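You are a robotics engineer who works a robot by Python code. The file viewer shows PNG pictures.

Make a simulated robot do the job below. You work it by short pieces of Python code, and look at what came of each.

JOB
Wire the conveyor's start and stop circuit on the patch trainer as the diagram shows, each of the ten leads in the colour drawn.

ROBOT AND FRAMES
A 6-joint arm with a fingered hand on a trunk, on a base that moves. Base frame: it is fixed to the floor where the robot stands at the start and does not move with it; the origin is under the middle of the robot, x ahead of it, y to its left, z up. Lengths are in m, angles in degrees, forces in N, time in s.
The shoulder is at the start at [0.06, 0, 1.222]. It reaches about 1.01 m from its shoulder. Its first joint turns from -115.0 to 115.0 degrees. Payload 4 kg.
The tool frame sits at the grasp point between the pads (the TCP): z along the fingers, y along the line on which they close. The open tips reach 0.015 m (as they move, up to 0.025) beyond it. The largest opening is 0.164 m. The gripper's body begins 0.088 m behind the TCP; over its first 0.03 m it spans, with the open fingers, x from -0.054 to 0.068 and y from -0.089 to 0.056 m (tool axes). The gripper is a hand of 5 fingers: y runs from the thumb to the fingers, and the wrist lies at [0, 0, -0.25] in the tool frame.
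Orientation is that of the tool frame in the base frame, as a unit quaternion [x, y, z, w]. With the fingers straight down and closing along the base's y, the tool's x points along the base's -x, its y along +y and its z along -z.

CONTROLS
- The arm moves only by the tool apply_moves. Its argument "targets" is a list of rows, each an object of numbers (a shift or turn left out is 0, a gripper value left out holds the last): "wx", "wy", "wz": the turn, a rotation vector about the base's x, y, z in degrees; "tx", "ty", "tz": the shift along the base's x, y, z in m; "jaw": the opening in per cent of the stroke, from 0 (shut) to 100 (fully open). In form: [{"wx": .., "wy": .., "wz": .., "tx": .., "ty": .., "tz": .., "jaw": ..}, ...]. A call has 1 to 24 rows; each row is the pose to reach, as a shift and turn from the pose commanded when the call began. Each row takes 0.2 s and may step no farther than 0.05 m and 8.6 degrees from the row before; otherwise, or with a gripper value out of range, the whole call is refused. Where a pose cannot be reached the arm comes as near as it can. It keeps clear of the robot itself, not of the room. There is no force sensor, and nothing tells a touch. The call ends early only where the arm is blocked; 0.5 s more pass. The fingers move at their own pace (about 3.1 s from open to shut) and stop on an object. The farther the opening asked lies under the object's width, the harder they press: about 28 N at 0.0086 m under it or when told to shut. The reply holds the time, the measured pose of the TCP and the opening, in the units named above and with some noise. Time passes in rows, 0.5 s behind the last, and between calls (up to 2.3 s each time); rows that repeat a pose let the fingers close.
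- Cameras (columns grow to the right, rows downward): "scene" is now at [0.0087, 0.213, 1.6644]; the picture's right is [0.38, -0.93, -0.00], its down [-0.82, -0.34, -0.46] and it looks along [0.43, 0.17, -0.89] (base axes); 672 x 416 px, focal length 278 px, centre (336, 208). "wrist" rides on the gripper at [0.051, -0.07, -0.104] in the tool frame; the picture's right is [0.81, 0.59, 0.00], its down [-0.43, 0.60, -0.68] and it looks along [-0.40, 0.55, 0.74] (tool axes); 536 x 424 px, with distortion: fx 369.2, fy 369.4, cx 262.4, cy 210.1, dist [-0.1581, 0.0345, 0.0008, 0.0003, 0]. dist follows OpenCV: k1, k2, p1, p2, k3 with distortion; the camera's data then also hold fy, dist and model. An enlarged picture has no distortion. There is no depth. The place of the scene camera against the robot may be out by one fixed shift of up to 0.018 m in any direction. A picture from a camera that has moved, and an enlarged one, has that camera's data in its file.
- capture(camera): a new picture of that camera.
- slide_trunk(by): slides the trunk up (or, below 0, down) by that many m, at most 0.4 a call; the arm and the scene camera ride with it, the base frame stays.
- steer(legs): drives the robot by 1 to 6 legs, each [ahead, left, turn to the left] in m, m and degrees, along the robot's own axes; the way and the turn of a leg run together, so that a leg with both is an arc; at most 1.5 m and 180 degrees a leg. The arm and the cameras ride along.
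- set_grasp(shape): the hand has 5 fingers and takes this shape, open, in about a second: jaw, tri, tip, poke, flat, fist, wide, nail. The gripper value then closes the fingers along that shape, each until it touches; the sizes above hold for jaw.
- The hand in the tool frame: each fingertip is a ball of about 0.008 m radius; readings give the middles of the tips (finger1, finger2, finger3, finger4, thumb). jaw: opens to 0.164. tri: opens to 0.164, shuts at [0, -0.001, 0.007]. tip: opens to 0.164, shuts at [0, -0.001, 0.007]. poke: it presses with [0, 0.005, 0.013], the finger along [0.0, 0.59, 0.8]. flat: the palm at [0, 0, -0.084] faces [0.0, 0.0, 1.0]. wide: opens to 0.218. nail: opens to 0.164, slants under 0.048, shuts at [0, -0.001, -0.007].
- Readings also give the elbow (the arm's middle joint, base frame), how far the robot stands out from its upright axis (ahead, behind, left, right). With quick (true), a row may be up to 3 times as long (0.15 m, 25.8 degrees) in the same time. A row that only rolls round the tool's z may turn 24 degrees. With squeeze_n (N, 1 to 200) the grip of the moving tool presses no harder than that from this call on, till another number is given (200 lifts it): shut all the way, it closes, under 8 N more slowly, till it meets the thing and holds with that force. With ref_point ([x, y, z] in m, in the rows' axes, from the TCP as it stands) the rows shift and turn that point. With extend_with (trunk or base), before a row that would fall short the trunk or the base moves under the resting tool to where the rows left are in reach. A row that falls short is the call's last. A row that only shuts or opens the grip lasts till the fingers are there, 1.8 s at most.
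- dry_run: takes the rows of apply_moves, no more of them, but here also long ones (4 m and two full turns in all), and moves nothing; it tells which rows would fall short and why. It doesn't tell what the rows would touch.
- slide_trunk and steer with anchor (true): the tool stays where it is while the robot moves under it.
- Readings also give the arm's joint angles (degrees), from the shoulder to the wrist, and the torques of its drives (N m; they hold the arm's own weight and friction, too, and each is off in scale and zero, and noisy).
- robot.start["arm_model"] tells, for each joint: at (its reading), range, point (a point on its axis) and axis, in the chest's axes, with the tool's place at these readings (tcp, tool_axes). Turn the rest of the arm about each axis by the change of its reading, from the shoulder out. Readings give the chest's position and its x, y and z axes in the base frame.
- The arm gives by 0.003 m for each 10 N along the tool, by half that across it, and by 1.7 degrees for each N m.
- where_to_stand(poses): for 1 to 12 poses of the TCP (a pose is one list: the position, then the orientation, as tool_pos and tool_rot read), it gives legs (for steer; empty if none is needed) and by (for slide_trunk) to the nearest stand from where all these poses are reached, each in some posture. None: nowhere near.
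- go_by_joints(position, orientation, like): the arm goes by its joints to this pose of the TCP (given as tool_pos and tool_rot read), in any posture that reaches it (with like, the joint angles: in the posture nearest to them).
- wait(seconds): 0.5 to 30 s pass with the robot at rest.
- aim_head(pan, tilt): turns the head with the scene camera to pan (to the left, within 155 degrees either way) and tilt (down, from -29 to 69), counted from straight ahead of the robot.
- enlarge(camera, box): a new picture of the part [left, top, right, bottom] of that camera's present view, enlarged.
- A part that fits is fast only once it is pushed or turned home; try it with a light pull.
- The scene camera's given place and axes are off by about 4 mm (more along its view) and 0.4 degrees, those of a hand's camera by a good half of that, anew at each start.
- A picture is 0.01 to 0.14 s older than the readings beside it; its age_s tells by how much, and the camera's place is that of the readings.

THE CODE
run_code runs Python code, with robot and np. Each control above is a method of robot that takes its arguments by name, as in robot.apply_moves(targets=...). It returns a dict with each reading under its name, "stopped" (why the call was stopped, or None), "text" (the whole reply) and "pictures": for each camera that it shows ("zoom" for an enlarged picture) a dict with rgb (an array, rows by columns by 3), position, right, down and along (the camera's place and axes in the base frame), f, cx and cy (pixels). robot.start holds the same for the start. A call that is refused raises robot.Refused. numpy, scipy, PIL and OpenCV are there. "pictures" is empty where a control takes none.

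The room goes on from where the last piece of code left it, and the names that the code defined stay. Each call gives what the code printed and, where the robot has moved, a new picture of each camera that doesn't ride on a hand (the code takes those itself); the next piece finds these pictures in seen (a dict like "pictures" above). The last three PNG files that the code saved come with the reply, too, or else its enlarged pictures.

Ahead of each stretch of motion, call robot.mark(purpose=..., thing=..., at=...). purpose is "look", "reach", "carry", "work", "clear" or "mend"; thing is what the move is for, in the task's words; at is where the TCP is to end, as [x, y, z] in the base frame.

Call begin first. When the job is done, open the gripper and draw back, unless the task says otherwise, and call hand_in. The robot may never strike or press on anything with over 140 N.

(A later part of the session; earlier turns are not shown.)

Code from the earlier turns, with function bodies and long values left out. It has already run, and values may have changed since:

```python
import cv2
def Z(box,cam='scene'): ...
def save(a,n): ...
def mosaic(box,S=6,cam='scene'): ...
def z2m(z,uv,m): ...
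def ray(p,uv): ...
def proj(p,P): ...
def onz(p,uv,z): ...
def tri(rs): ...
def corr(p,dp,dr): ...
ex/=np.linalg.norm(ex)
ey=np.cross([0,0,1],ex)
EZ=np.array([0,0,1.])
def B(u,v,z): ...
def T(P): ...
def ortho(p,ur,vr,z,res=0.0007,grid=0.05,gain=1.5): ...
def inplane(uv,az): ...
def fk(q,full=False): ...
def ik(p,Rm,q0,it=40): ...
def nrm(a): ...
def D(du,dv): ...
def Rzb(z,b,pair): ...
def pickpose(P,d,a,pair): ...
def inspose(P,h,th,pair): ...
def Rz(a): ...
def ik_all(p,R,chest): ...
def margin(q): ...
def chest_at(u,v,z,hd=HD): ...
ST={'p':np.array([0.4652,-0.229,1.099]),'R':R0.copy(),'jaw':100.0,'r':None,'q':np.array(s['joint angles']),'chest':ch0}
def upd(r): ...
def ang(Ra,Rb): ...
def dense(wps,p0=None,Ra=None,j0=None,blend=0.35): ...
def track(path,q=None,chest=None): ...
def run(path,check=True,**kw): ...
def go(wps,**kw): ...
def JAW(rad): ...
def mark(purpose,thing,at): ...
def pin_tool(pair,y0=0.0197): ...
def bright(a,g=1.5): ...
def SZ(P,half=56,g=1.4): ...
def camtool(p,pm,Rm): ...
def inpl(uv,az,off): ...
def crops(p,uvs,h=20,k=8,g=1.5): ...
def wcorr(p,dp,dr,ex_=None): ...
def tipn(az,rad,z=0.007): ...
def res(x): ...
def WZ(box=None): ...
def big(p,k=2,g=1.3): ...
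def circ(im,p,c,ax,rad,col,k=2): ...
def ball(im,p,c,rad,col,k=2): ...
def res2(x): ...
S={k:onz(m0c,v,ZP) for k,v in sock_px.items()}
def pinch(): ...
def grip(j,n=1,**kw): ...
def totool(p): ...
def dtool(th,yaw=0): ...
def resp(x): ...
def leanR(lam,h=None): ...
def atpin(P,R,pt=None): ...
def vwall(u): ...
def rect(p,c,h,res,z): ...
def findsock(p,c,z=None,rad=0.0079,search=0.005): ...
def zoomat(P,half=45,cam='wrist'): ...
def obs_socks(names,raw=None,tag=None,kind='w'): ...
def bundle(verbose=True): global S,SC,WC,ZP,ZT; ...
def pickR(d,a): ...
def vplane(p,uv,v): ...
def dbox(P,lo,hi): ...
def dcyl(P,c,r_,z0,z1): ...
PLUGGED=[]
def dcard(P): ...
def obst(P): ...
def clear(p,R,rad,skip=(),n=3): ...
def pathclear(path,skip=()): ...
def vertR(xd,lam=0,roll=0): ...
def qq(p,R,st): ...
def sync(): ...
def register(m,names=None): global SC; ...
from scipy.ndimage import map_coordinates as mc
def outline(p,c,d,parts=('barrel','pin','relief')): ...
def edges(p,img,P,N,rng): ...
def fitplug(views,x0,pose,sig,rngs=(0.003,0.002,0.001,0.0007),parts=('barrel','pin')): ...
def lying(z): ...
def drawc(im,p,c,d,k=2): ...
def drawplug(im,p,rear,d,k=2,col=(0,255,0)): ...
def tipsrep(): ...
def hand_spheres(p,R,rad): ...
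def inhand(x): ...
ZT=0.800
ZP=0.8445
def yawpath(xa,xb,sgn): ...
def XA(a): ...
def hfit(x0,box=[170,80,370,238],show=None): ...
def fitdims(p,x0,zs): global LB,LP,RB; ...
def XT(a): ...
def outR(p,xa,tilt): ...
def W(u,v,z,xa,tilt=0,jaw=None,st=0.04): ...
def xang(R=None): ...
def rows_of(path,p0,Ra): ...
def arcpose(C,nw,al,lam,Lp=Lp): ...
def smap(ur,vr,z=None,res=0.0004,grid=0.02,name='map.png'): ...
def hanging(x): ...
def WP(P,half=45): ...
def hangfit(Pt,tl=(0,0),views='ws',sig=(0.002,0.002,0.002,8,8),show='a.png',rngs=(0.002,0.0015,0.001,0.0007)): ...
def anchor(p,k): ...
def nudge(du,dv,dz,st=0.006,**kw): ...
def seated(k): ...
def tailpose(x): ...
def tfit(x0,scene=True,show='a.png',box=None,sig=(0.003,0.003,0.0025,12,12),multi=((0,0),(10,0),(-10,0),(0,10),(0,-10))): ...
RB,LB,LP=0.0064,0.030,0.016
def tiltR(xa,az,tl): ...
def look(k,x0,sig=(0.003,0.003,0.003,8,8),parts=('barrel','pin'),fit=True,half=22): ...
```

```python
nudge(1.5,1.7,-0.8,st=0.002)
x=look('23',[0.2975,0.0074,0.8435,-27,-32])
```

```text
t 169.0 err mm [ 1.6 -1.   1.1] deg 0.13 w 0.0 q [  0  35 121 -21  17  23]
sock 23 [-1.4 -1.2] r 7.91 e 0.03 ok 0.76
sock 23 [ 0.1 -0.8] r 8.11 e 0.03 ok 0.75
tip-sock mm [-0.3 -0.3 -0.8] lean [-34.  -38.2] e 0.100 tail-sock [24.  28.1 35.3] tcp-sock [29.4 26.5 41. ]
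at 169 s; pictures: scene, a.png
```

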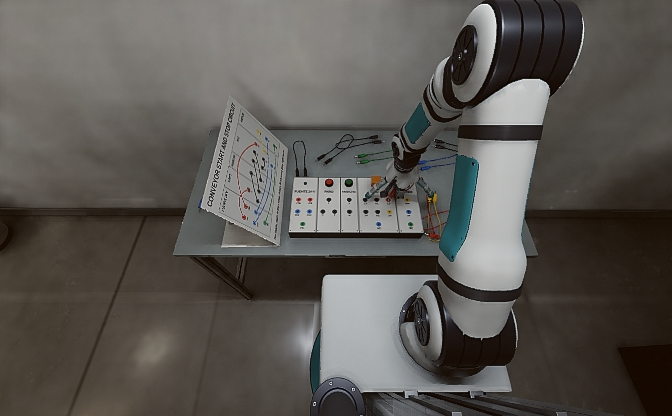

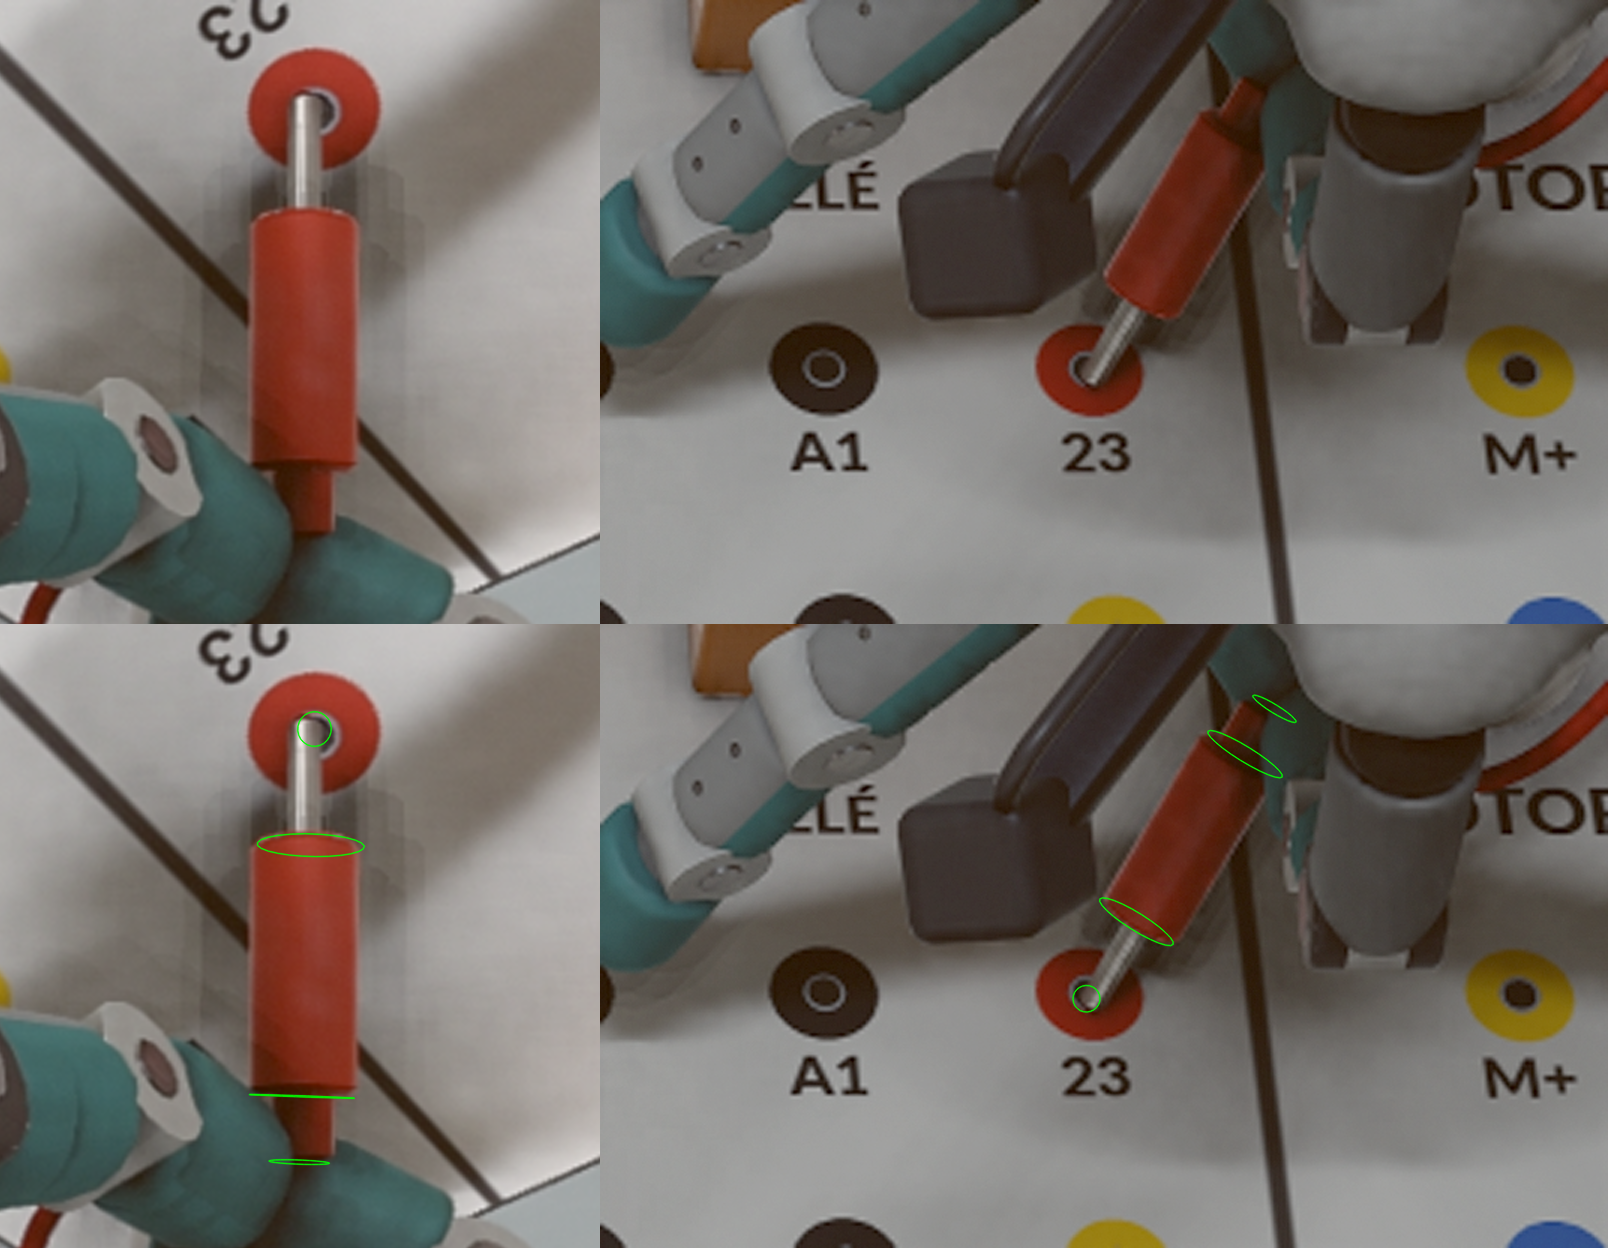

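```python
p0=ST['p'].copy(); t0=np.array([24,27.5,38.]); h=np.array([0.657,0.753])
def tail_at(le,zt): return np.r_[h*52*np.sin(np.radians(le)),52*np.cos(np.radians(le))+zt]
def Pd(d): return p0+0.001*(d[0]*ex+d[1]*ey+d[2]*EZ)
wps=[(Pd(tail_at(le,zt)-t0),ST['R'],None,0.004) for le,zt in((38,-1.0),(30,-2.0),(22,-3))]
print([np.round(1000*(T(w[0])-T(p0)),1) for w in wps])
go(wps)
x=look('23',[0.2978,0.0074,0.8425,-15,-17])
```

```text
[array([-3. , -3.4,  2. ]), array([-6.9, -7.9,  5. ]), array([-11.2, -12.8,   7.2])]
t 170.5 err mm [2.8 0.5 2.1] deg 0.17 w 0.0 q [ -2  33 124 -22  17  25]
sock 23 [ 0.  -0.9] r 7.99 e 0.03 ok 0.69
sock 23 [ 0.  -0.9] r 8.13 e 0.04 ok 0.68
tip-sock mm [ 0.5  0.9 -3. ] lean [-14.5 -16.5] e 0.089 tail-sock [13.  15.3 45.4] tcp-sock [19.4 15.2 49.2]
at 170 s; pictures: scene, a.png
```

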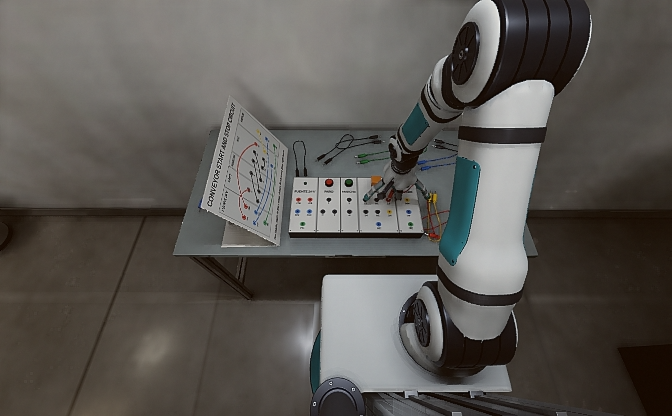

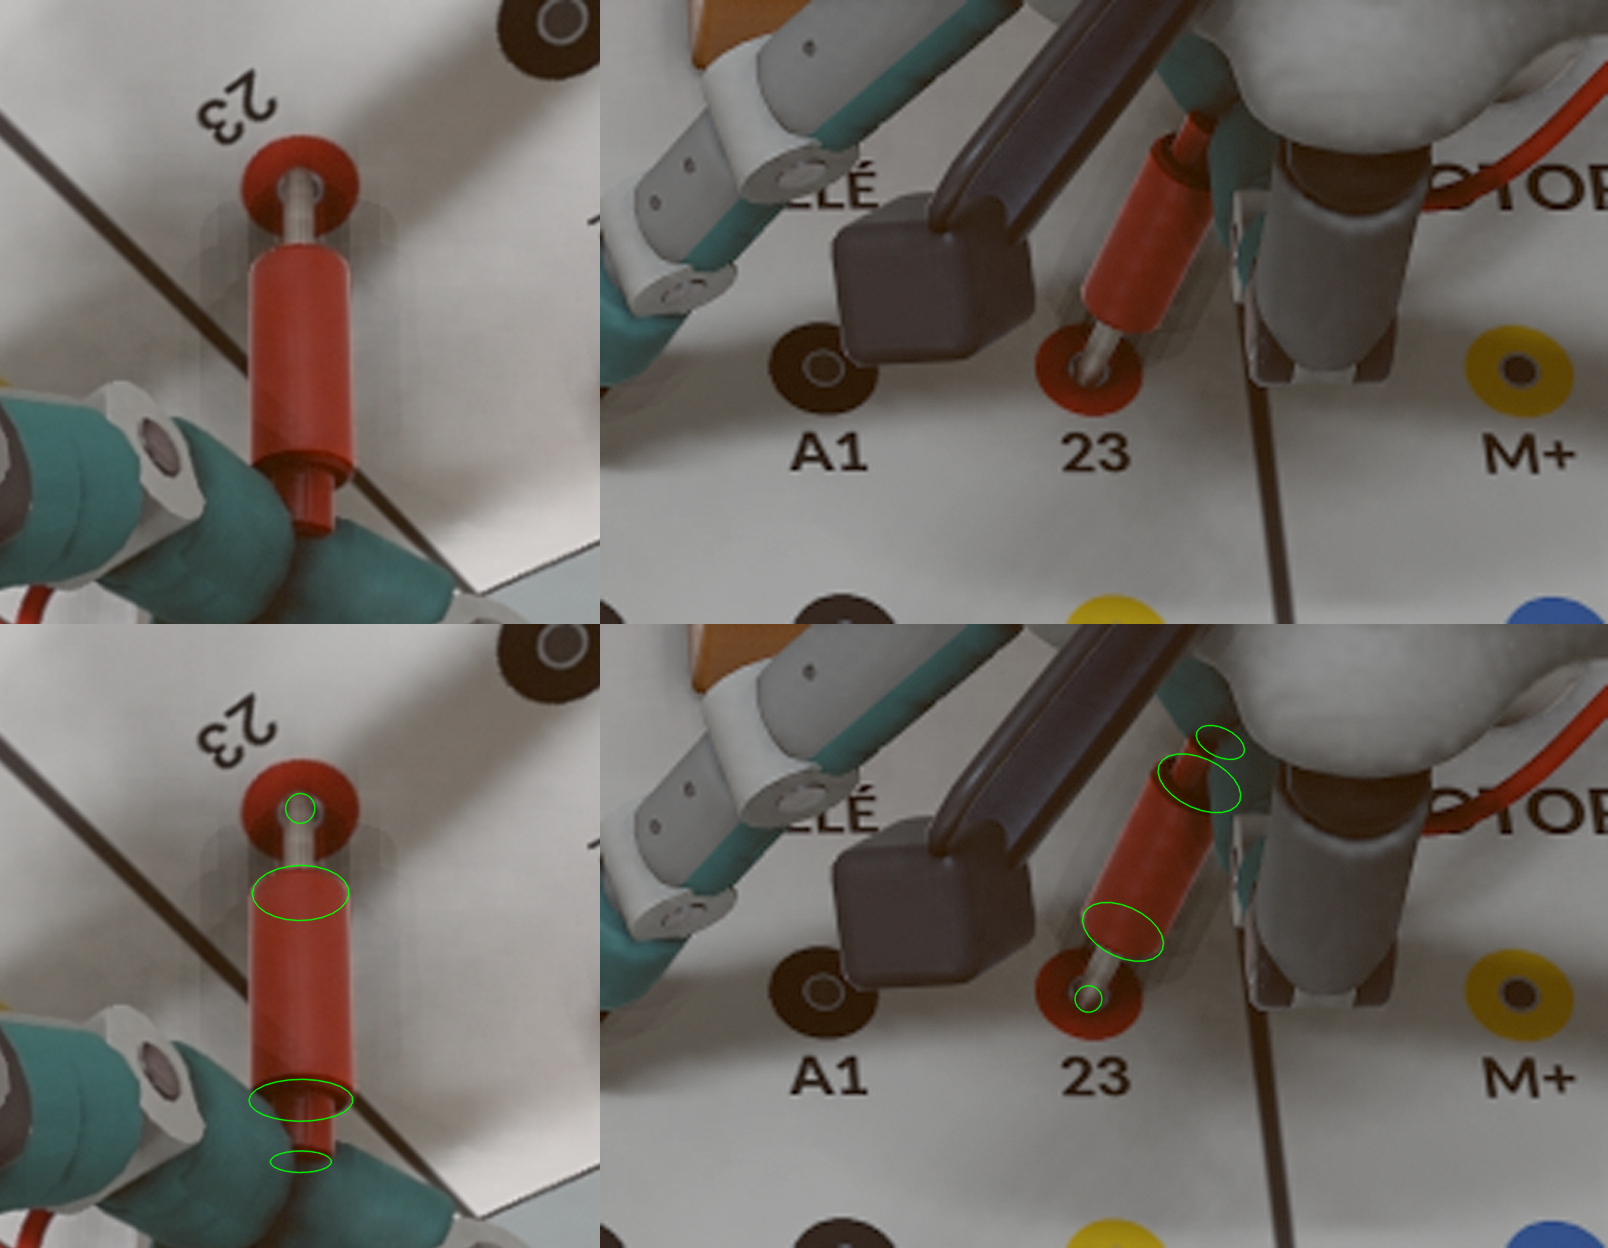

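```python
p0=ST['p'].copy()
go([(Pd((-6,-7,1.0)),ST['R'],None,0.004),(Pd((-12,-14.3,0.5)),ST['R'],None,0.004)])
x=look('23',[0.2978,0.0074,0.8385,-1,-1])
```

```text
t 172.1 err mm [ 1.7 -1.1 -0. ] deg 0.17 w 0.0 q [ -4  32 126 -24  16  29]
sock 23 [-1.8 -1.3] r 7.95 e 0.04 ok 0.74
sock 23 [-0.1 -0.6] r 8.18 e 0.04 ok 0.74
tip-sock mm [-1.3 -0.7 -6.9] lean [-5.1 -6. ] e 0.091 tail-sock [ 3.3  4.8 44.7] tcp-sock [ 6.3 -0.7 47.6]
at 172 s; pictures: scene, a.png
```

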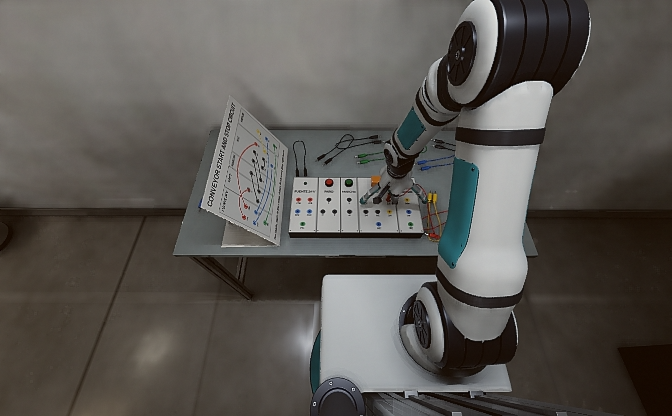

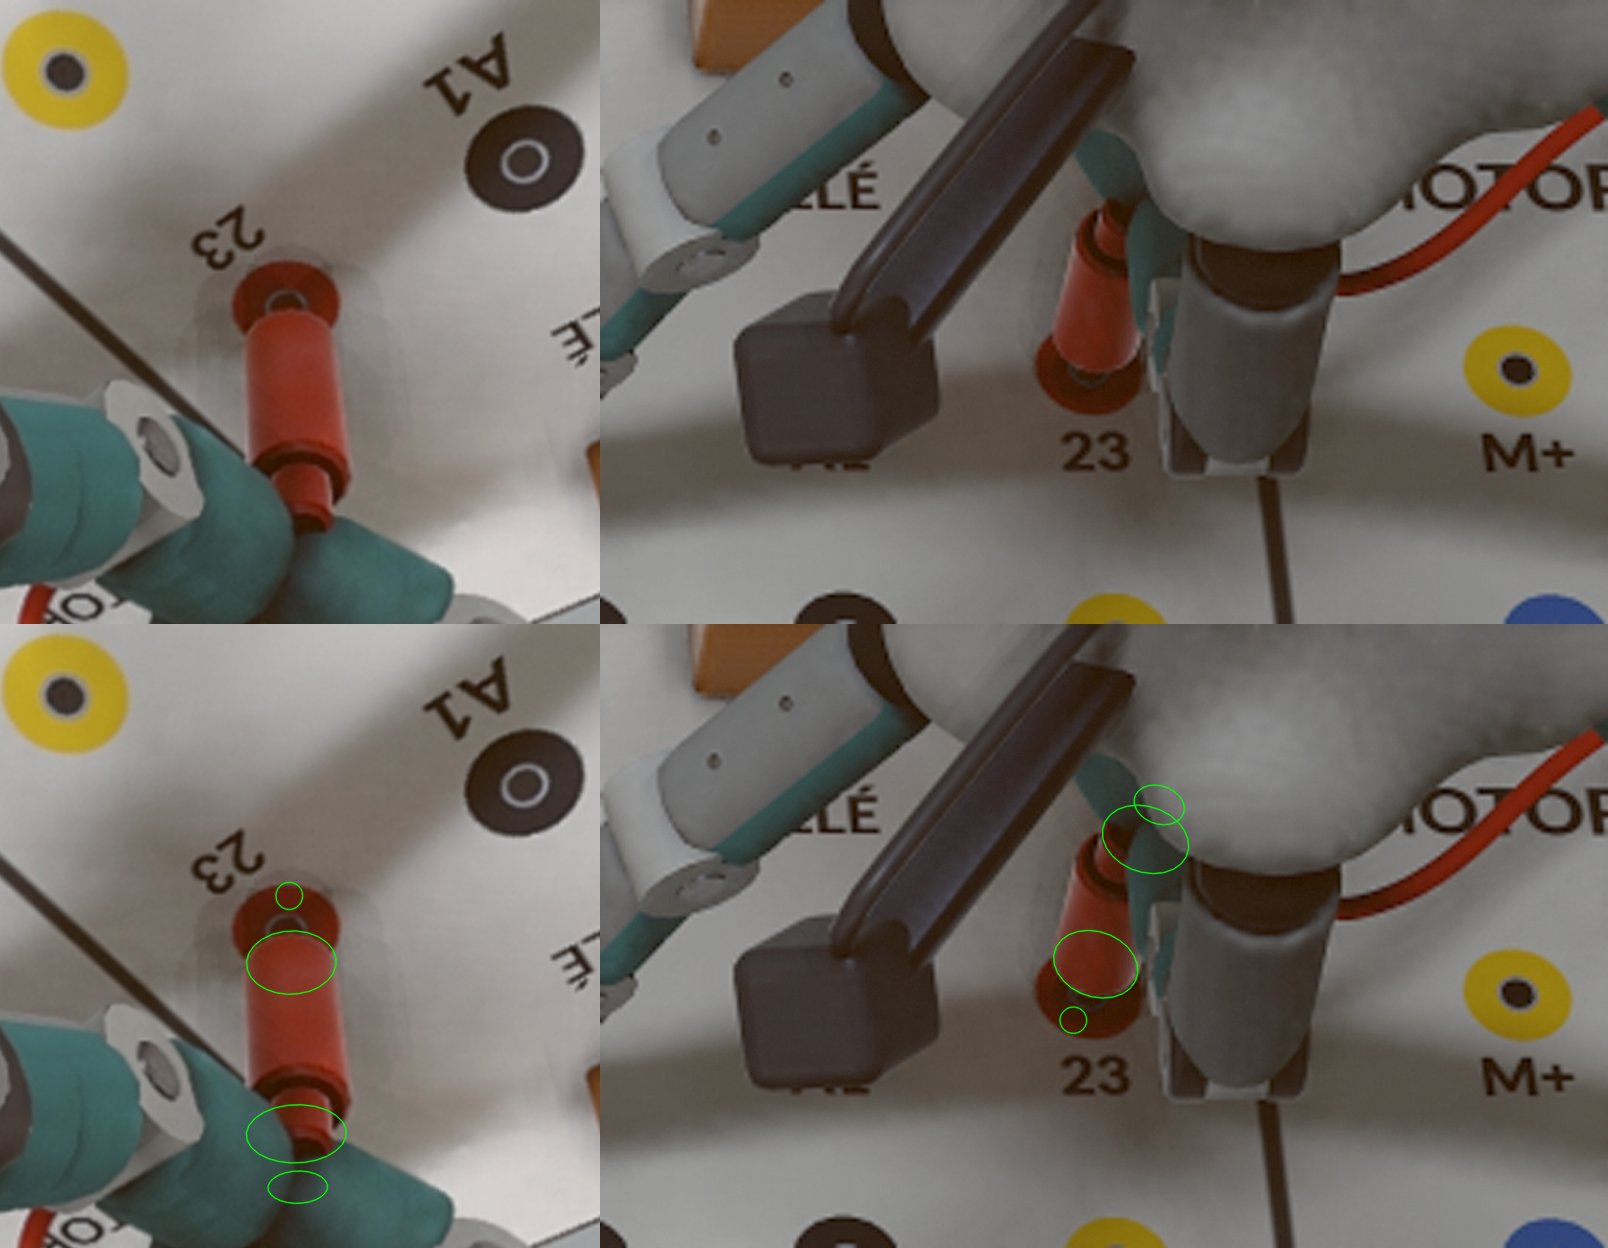

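```python
def sfit(k,x0=(0.004,0,0),views='ws',half=22,multi=None,show='a.png'):
    vs=[]
    if 'w' in views: vs.append(anchor(WZ(),k))
    if 's' in views: vs.append(anchor(SZ(S[k]+0.015*EZ,half),k))
    best=[]
    for dd in(-0.003,0,0.003):
      for a,b in (multi or ((0,0),(9,0),(-9,0),(0,9),(0,-9),(9,9),(-9,-9),(9,-9),(-9,9))):
        xi=np.array(x0,float)+[dd,a,b]
        x,e=fitplug(vs,xi,seated(k),(0.004,8,8),rngs=(0.002,0.0015,0.001),parts=('barrel',))
        c,d=seated(k)(x); sc=0
        for p in vs:
            im=cv2.GaussianBlur(np.sqrt(p['rgb'].astype(np.float32)),(0,0),0.8); P,N=outline(p,c,d,('barrel',))
            a_=proj(p,P+0.0004*N); b_=proj(p,P-0.0004*N)
            g=lambda uv:np.stack([mc(im[...,i],[uv[:,1],uv[:,0]],order=1) for i in range(3)],1)
            sc+=np.minimum(np.linalg.norm(g(a_)-g(b_),axis=1),3).mean()
        best.append((sc,x,e))
    best.sort(key=lambda t:-t[0]); sc,x,e=best[0]; c,d=seated(k)(x); a=[];b=[]
    for p in vs:
        kk=3 if p.get('dist') is not None else 1.5; im=big(p,kk,1.5); im0=im.copy(); drawc(im,p,c,d,kk); u,v=(proj(p,c)*kk).astype(int); u=np.clip(u,300,im.shape[1]-300); v=np.clip(v,250,im.shape[0]-250)
        a.append(im0[v-250:v+250,u-300:u+300]); b.append(im[v-250:v+250,u-300:u+300])
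    if show: save(np.vstack([np.hstack(a),np.hstack(b)]),show)
    print('depth mm %.1f'%(1000*x[0]),'lean',np.round(x[1:],1),'e %.3f sc %.2f'%(e,sc),'tail-sock',np.round(1000*(T(c-(LB/2+0.008)*d)-T(S[k])),1),'tcp-sock',np.round(1000*(T(ST['pm'])-T(S[k])),1))
    return x
from scipy.ndimage import map_coordinates as mc
x=sfit('23',(0.007,4,4))
```

```text
sock 23 [-1.8 -1.3] r 7.95 e 0.04 ok 0.74
sock 23 [-0.1 -0.6] r 8.18 e 0.04 ok 0.71
depth mm 7.3 lean [ 0.4 -0.8] e 0.184 sc 3.92 tail-sock [-0.3  0.6 46.7] tcp-sock [ 6.3 -0.7 47.6]
at 172 s; pictures: a.png
```

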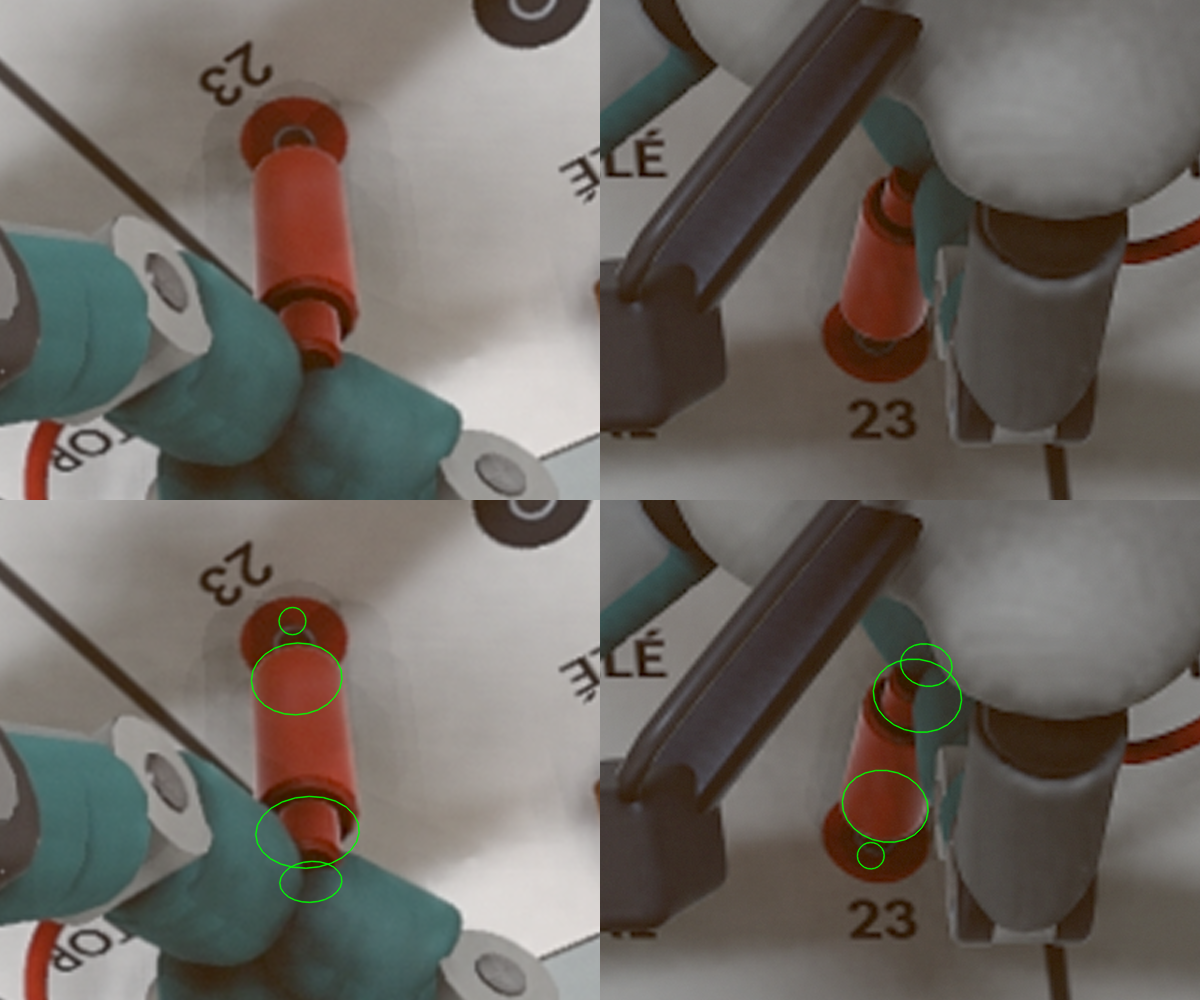

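```python
nudge(1,1.5,-6,st=0.003)
x=sfit('23',(0.011,0,0),multi=((0,0),(5,5),(-5,-5)))
print(ST['r']['joint torques'])
```

```text
t 173.2 err mm [ 0.5 -0.6  2.1] deg 0.30 w 0.0 q [ -4  32 126 -24  16  29]
sock 23 [-0.8 -1.5] r 7.99 e 0.05 ok 0.71
sock 23 [-0.1 -0.7] r 8.16 e 0.05 ok 0.76
depth mm 9.8 lean [ 1.2 -0.3] e 0.115 sc 3.95 tail-sock [-0.9  0.2 44.1] tcp-sock [ 6.1  1.3 43.7]
[-0.71, -23.9, -0.33, -3.76, -0.21, -0.11, 0.07]
at 173 s; pictures: scene, a.png
```

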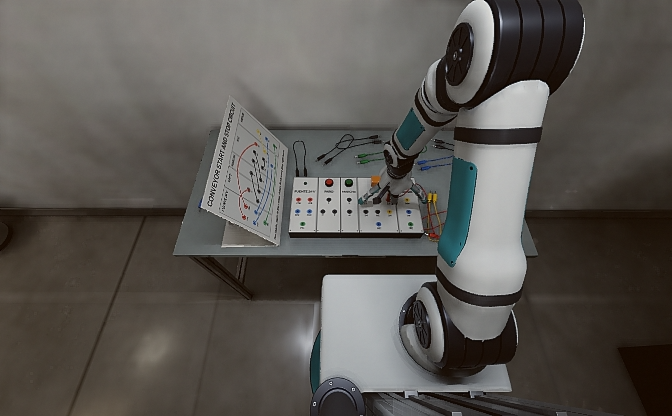

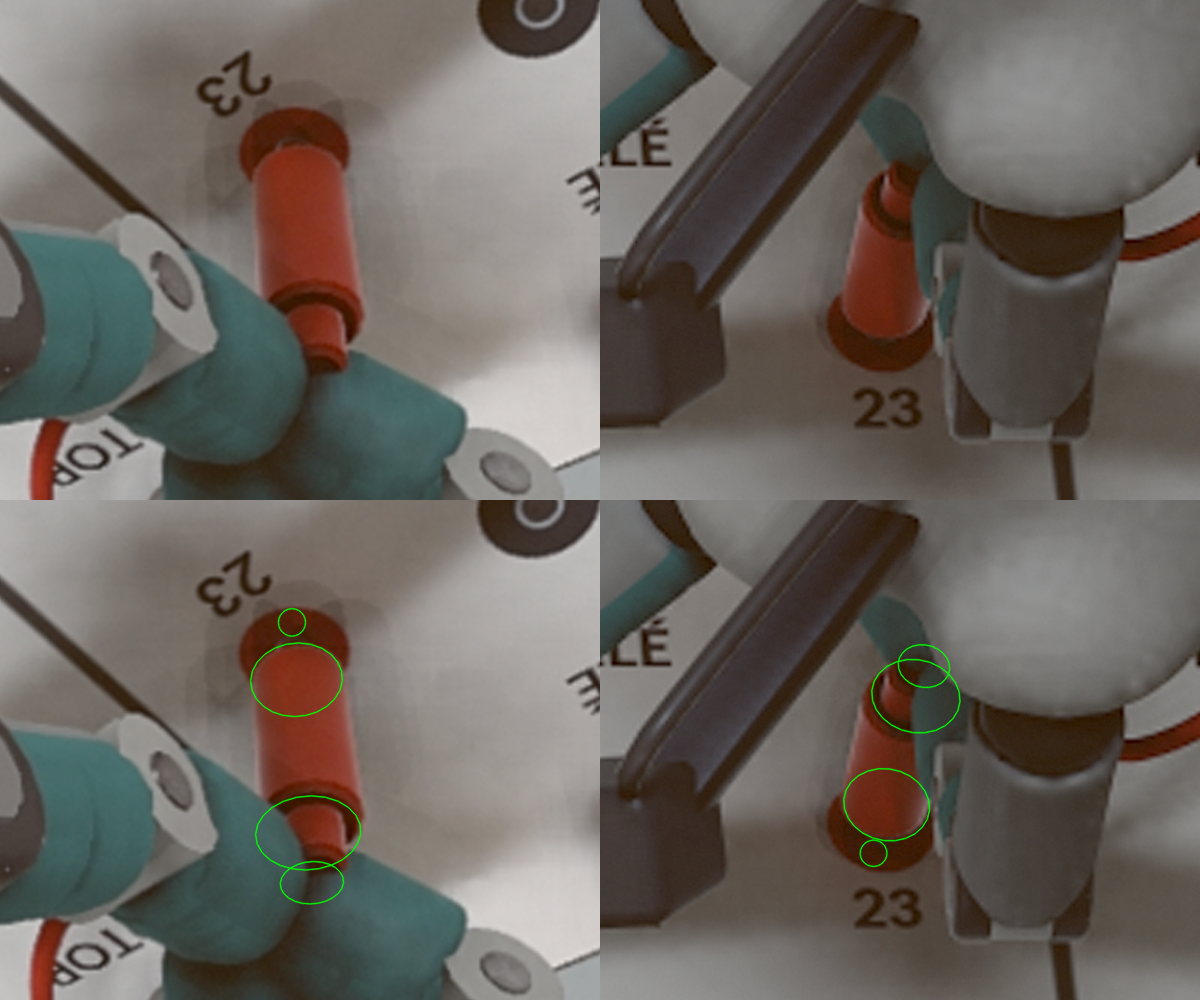

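```python
nudge(0.5,0.5,-7,st=0.003)
x=sfit('23',(0.014,1,1),multi=((0,0),(5,5),(-5,-5)))
print(ST['r']['joint torques']); tipsrep()
```

```text
t 174.2 err mm [ 2.7 -0.4  3.8] deg 0.17 w 0.0 q [ -3  33 125 -25  15  30]
sock 23 [-2.  -2.4] r 7.95 e 0.06 ok 0.75
sock 23 [ 0.  -0.6] r 8.30 e 0.13 ok 0.64
depth mm 19.2 lean [ -4.7 -12.7] e 0.154 sc 4.01 tail-sock [ 2.8  7.6 33.8] tcp-sock [ 8.8  2.  38.4]
[-1.04, -18.58, -0.07, -2.43, 0.08, 0.02, -0.04]
tips r [97.4  6.5  6.8 97.8  7.4] az [ -17.7   51.2  152.7 -161.6  -93.1] z [ 3.2 -2.5 -3.9  2.7 -5.1] tcp [0.3066 0.0094 0.8829] tq [-1.04, -18.58, -0.07, -2.43]
at 174 s; pictures: scene, a.png
```

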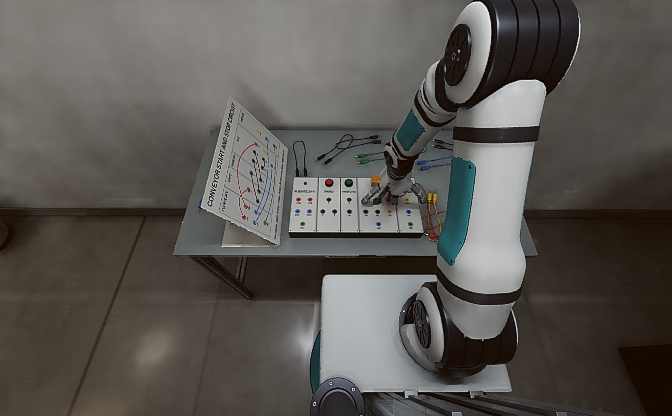

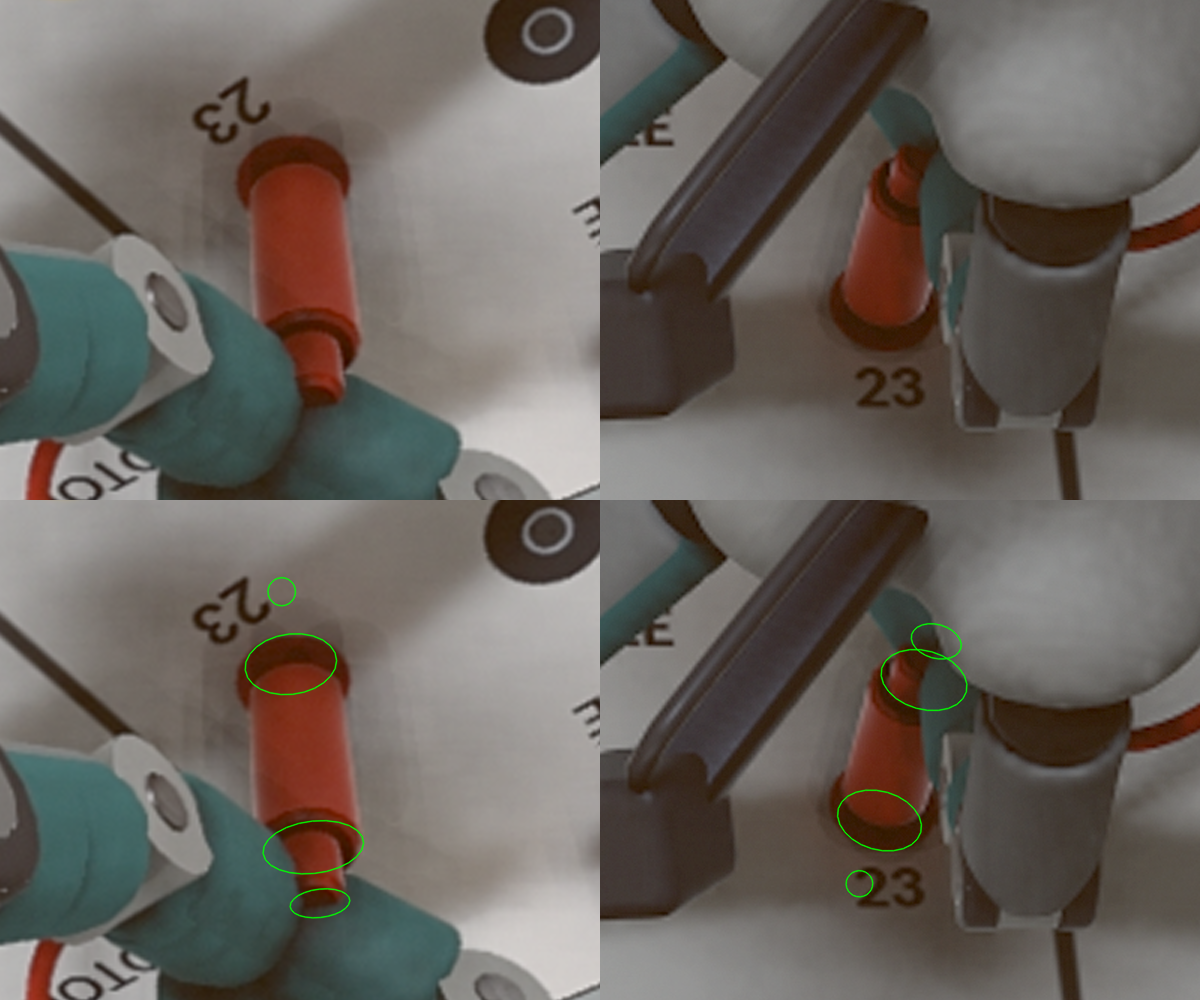

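```python
k='23'
w=WP(S[k]+0.018*EZ,75); s=SZ(S[k]+0.015*EZ,11)
w=dict(w); w['position']=w['position']+0.001*(2.0*ex+2.2*ey); s=dict(s); s['position']=s['position']+0.001*(0.7*ey)
ims=[]
for p in (w,s):
    im=big(p,1.3,1.8); im2=im.copy(); drawc(im2,p,*seated(k)([0.012,0,0]),1.3); circ(im2,p,S[k],EZ,0.008,(0,255,255),1.3); ims.append(np.vstack([im[:540],im2[:540]]))
save(np.hstack(ims),'a.png')
```

```text
at 174 s; pictures: a.png
```

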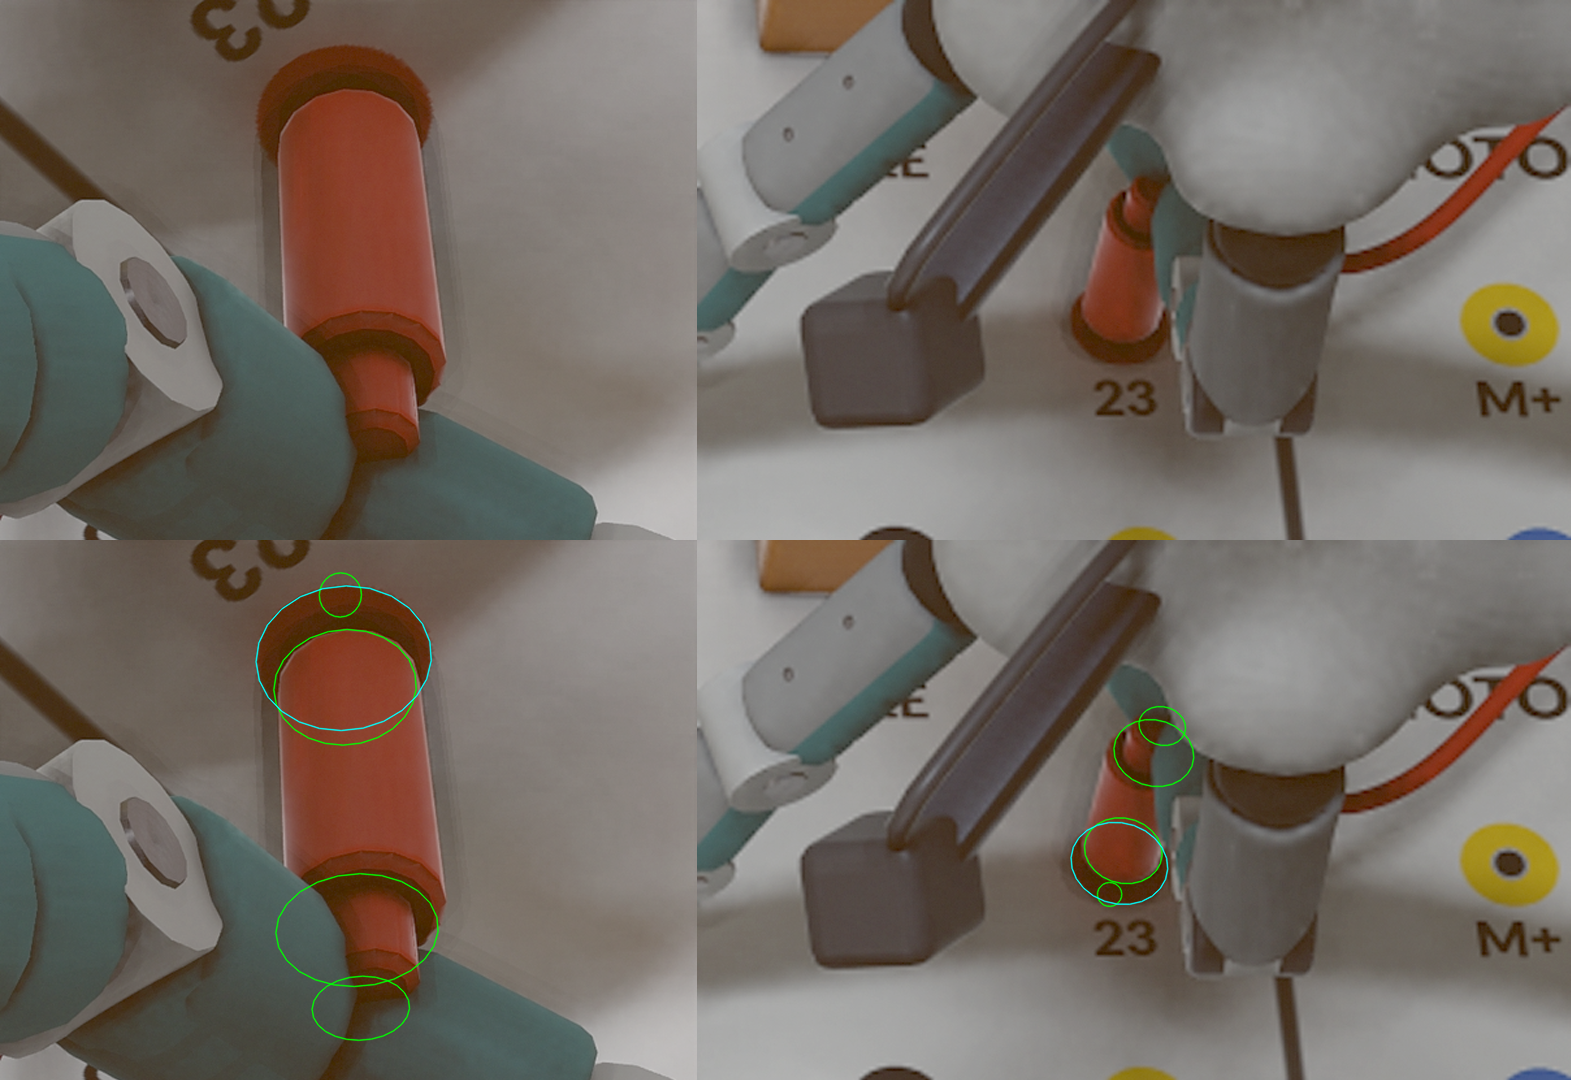

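```python
def seatview(k,dep=0.012,lean=(0,0),name='a.png'):
    try:
        w0=WZ(); P,rad,e,ok=findsock(w0,S[k]); off=np.r_[S[k][:2],ZP]-P
    except Exception: off=np.zeros(3)
    w=WP(S[k]+0.018*EZ,75); s=SZ(S[k]+0.015*EZ,11)
    w=dict(w); w['position']=w['position']+off; s=dict(s); s['position']=s['position']+0.001*(0.7*ey)
    ims=[]
    for p in (w,s):
        im=big(p,1.3,1.8); im2=im.copy(); drawc(im2,p,*seated(k)([dep,*lean]),1.3); circ(im2,p,S[k],EZ,0.008,(0,255,255),1.3); ims.append(np.vstack([im[:540],im2[:540]]))
    save(np.hstack(ims),name)
nudge(0.3,0.8,-5,st=0.003)
print(ST['r']['joint torques']); tipsrep(); print(1000*(T(ST['pm'])-T(S['23'])))
seatview('23',0.016)
```

```text
t 174.9 err mm [ 2.  -0.4  3.8] deg 0.30 w 0.0 q [ -3  34 125 -26  15  30]
[-1.12, -20.38, -0.16, -2.63, -0.01, -0.31, 0.03]
tips r [97.4  6.5  5.4 97.8  6.8] az [ -17.7   51.2  152.5 -161.6  -95.9] z [ 3.2 -2.5 -4.   2.7 -6.1] tcp [0.3062 0.0102 0.8779] tq [-1.12, -20.38, -0.16, -2.63]
[ 8.3501  2.7961 33.4   ]
at 175 s; pictures: scene, a.png
```

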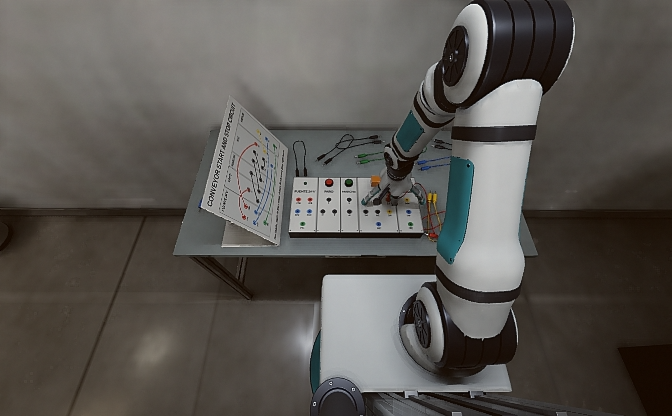

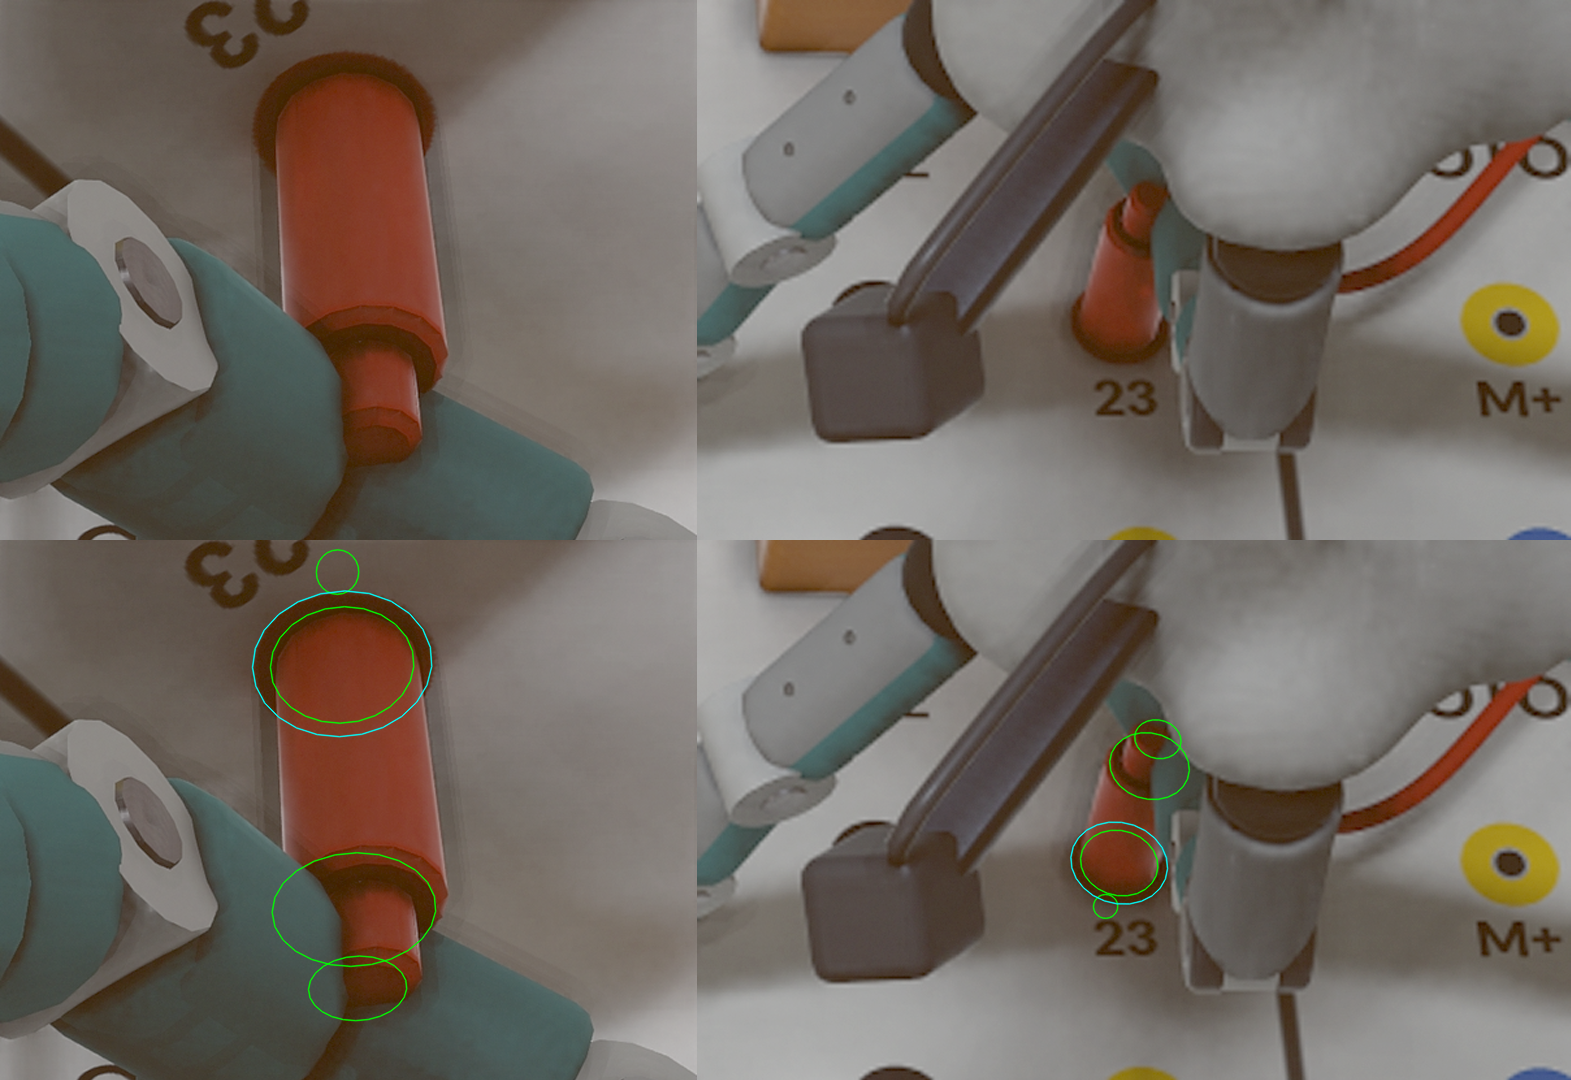

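```python
nudge(0,0,-2.5,st=0.003)
print(ST['r']['joint torques']); tipsrep(); print(1000*(T(ST['pm'])-T(S['23'])))
seatview('23',0.016)
```

```text
t 175.2 err mm [ 2.1 -0.5  5.9] deg 0.17 w 0.0 q [ -3  35 125 -26  15  31]
[-2.54, -16.75, -0.28, -2.06, 0.14, -0.79, 0.03]
tips r [97.4  6.9  5.4 97.8  6.8] az [ -17.7   57.5  152.5 -161.6  -95.9] z [ 3.2 -4.6 -4.   2.7 -6.1] tcp [0.3063 0.0101 0.8775] tq [-2.54, -16.75, -0.28, -2.06]
[ 8.4431  2.7593 33.    ]
at 175 s; pictures: scene, a.png
```

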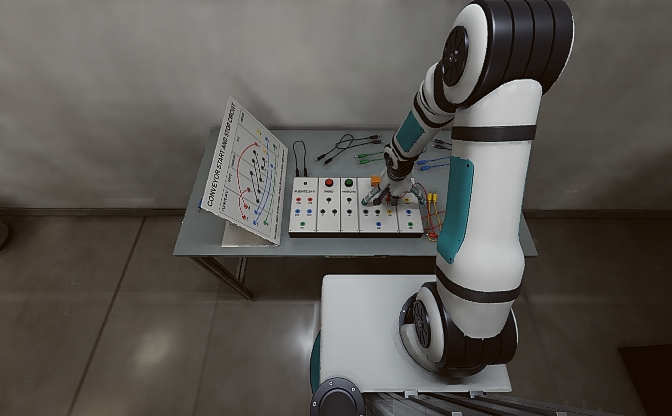

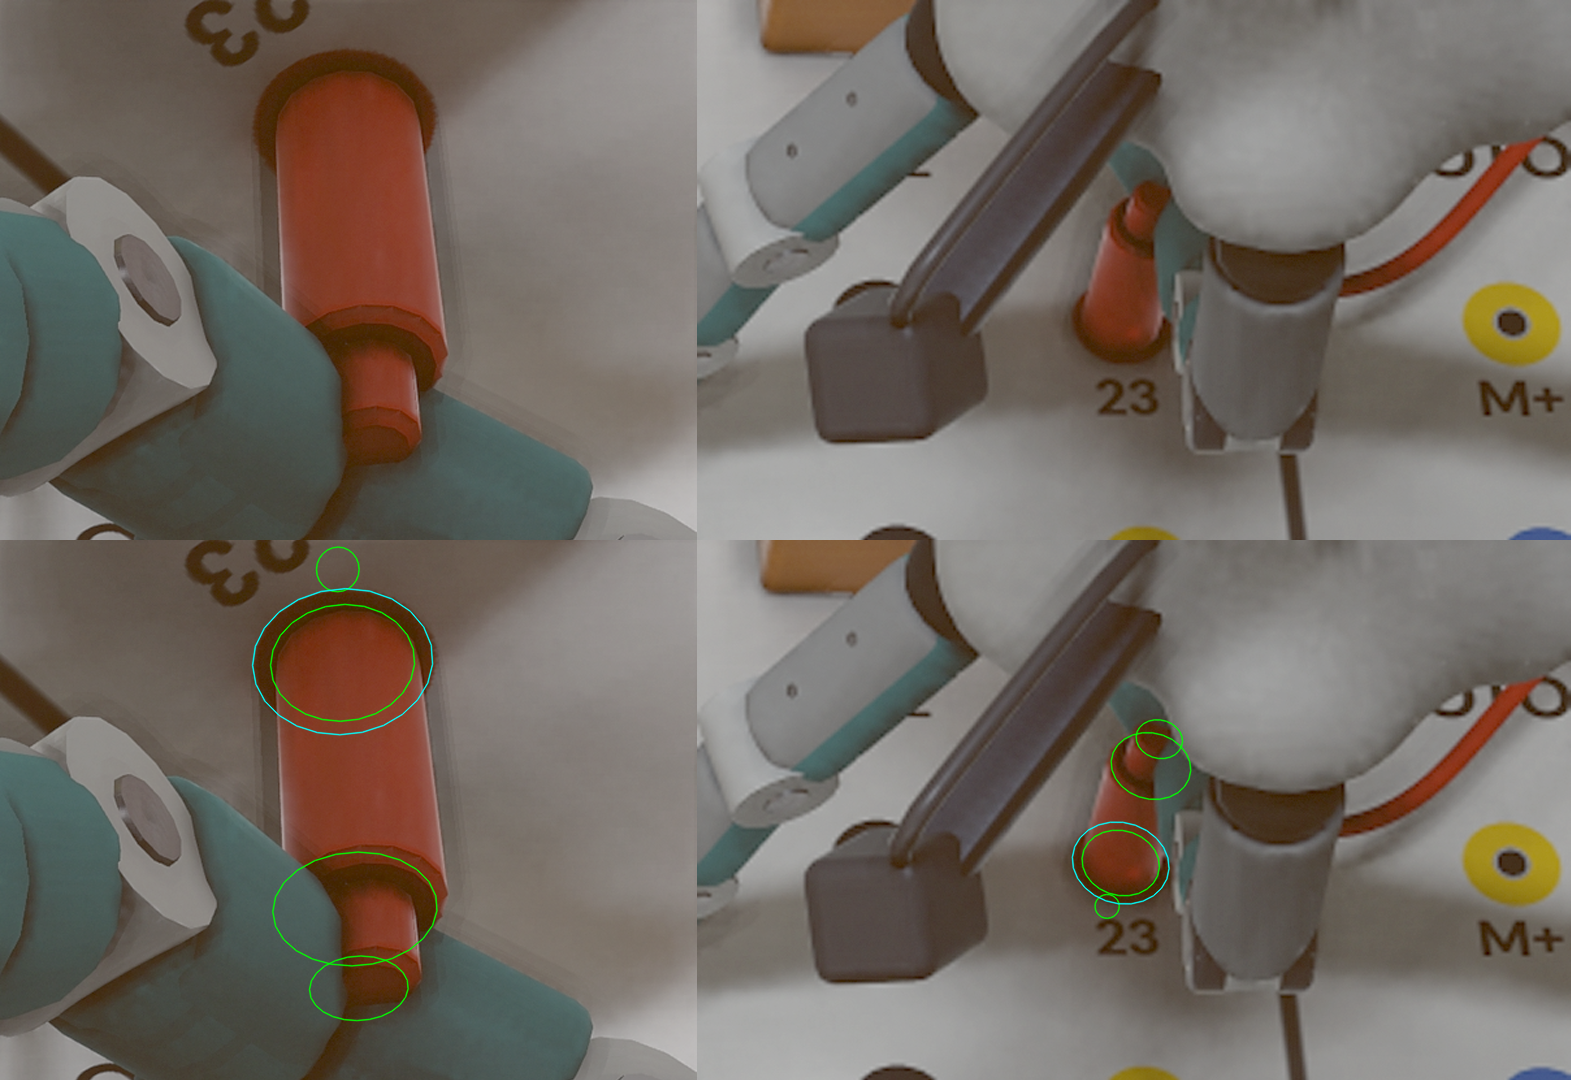

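```python
PLUGGED.append('23')
smap((0.25,0.65),(-0.19,0.12),z=ZT+0.004)
```

```text
at 175 s; pictures: map.png
```

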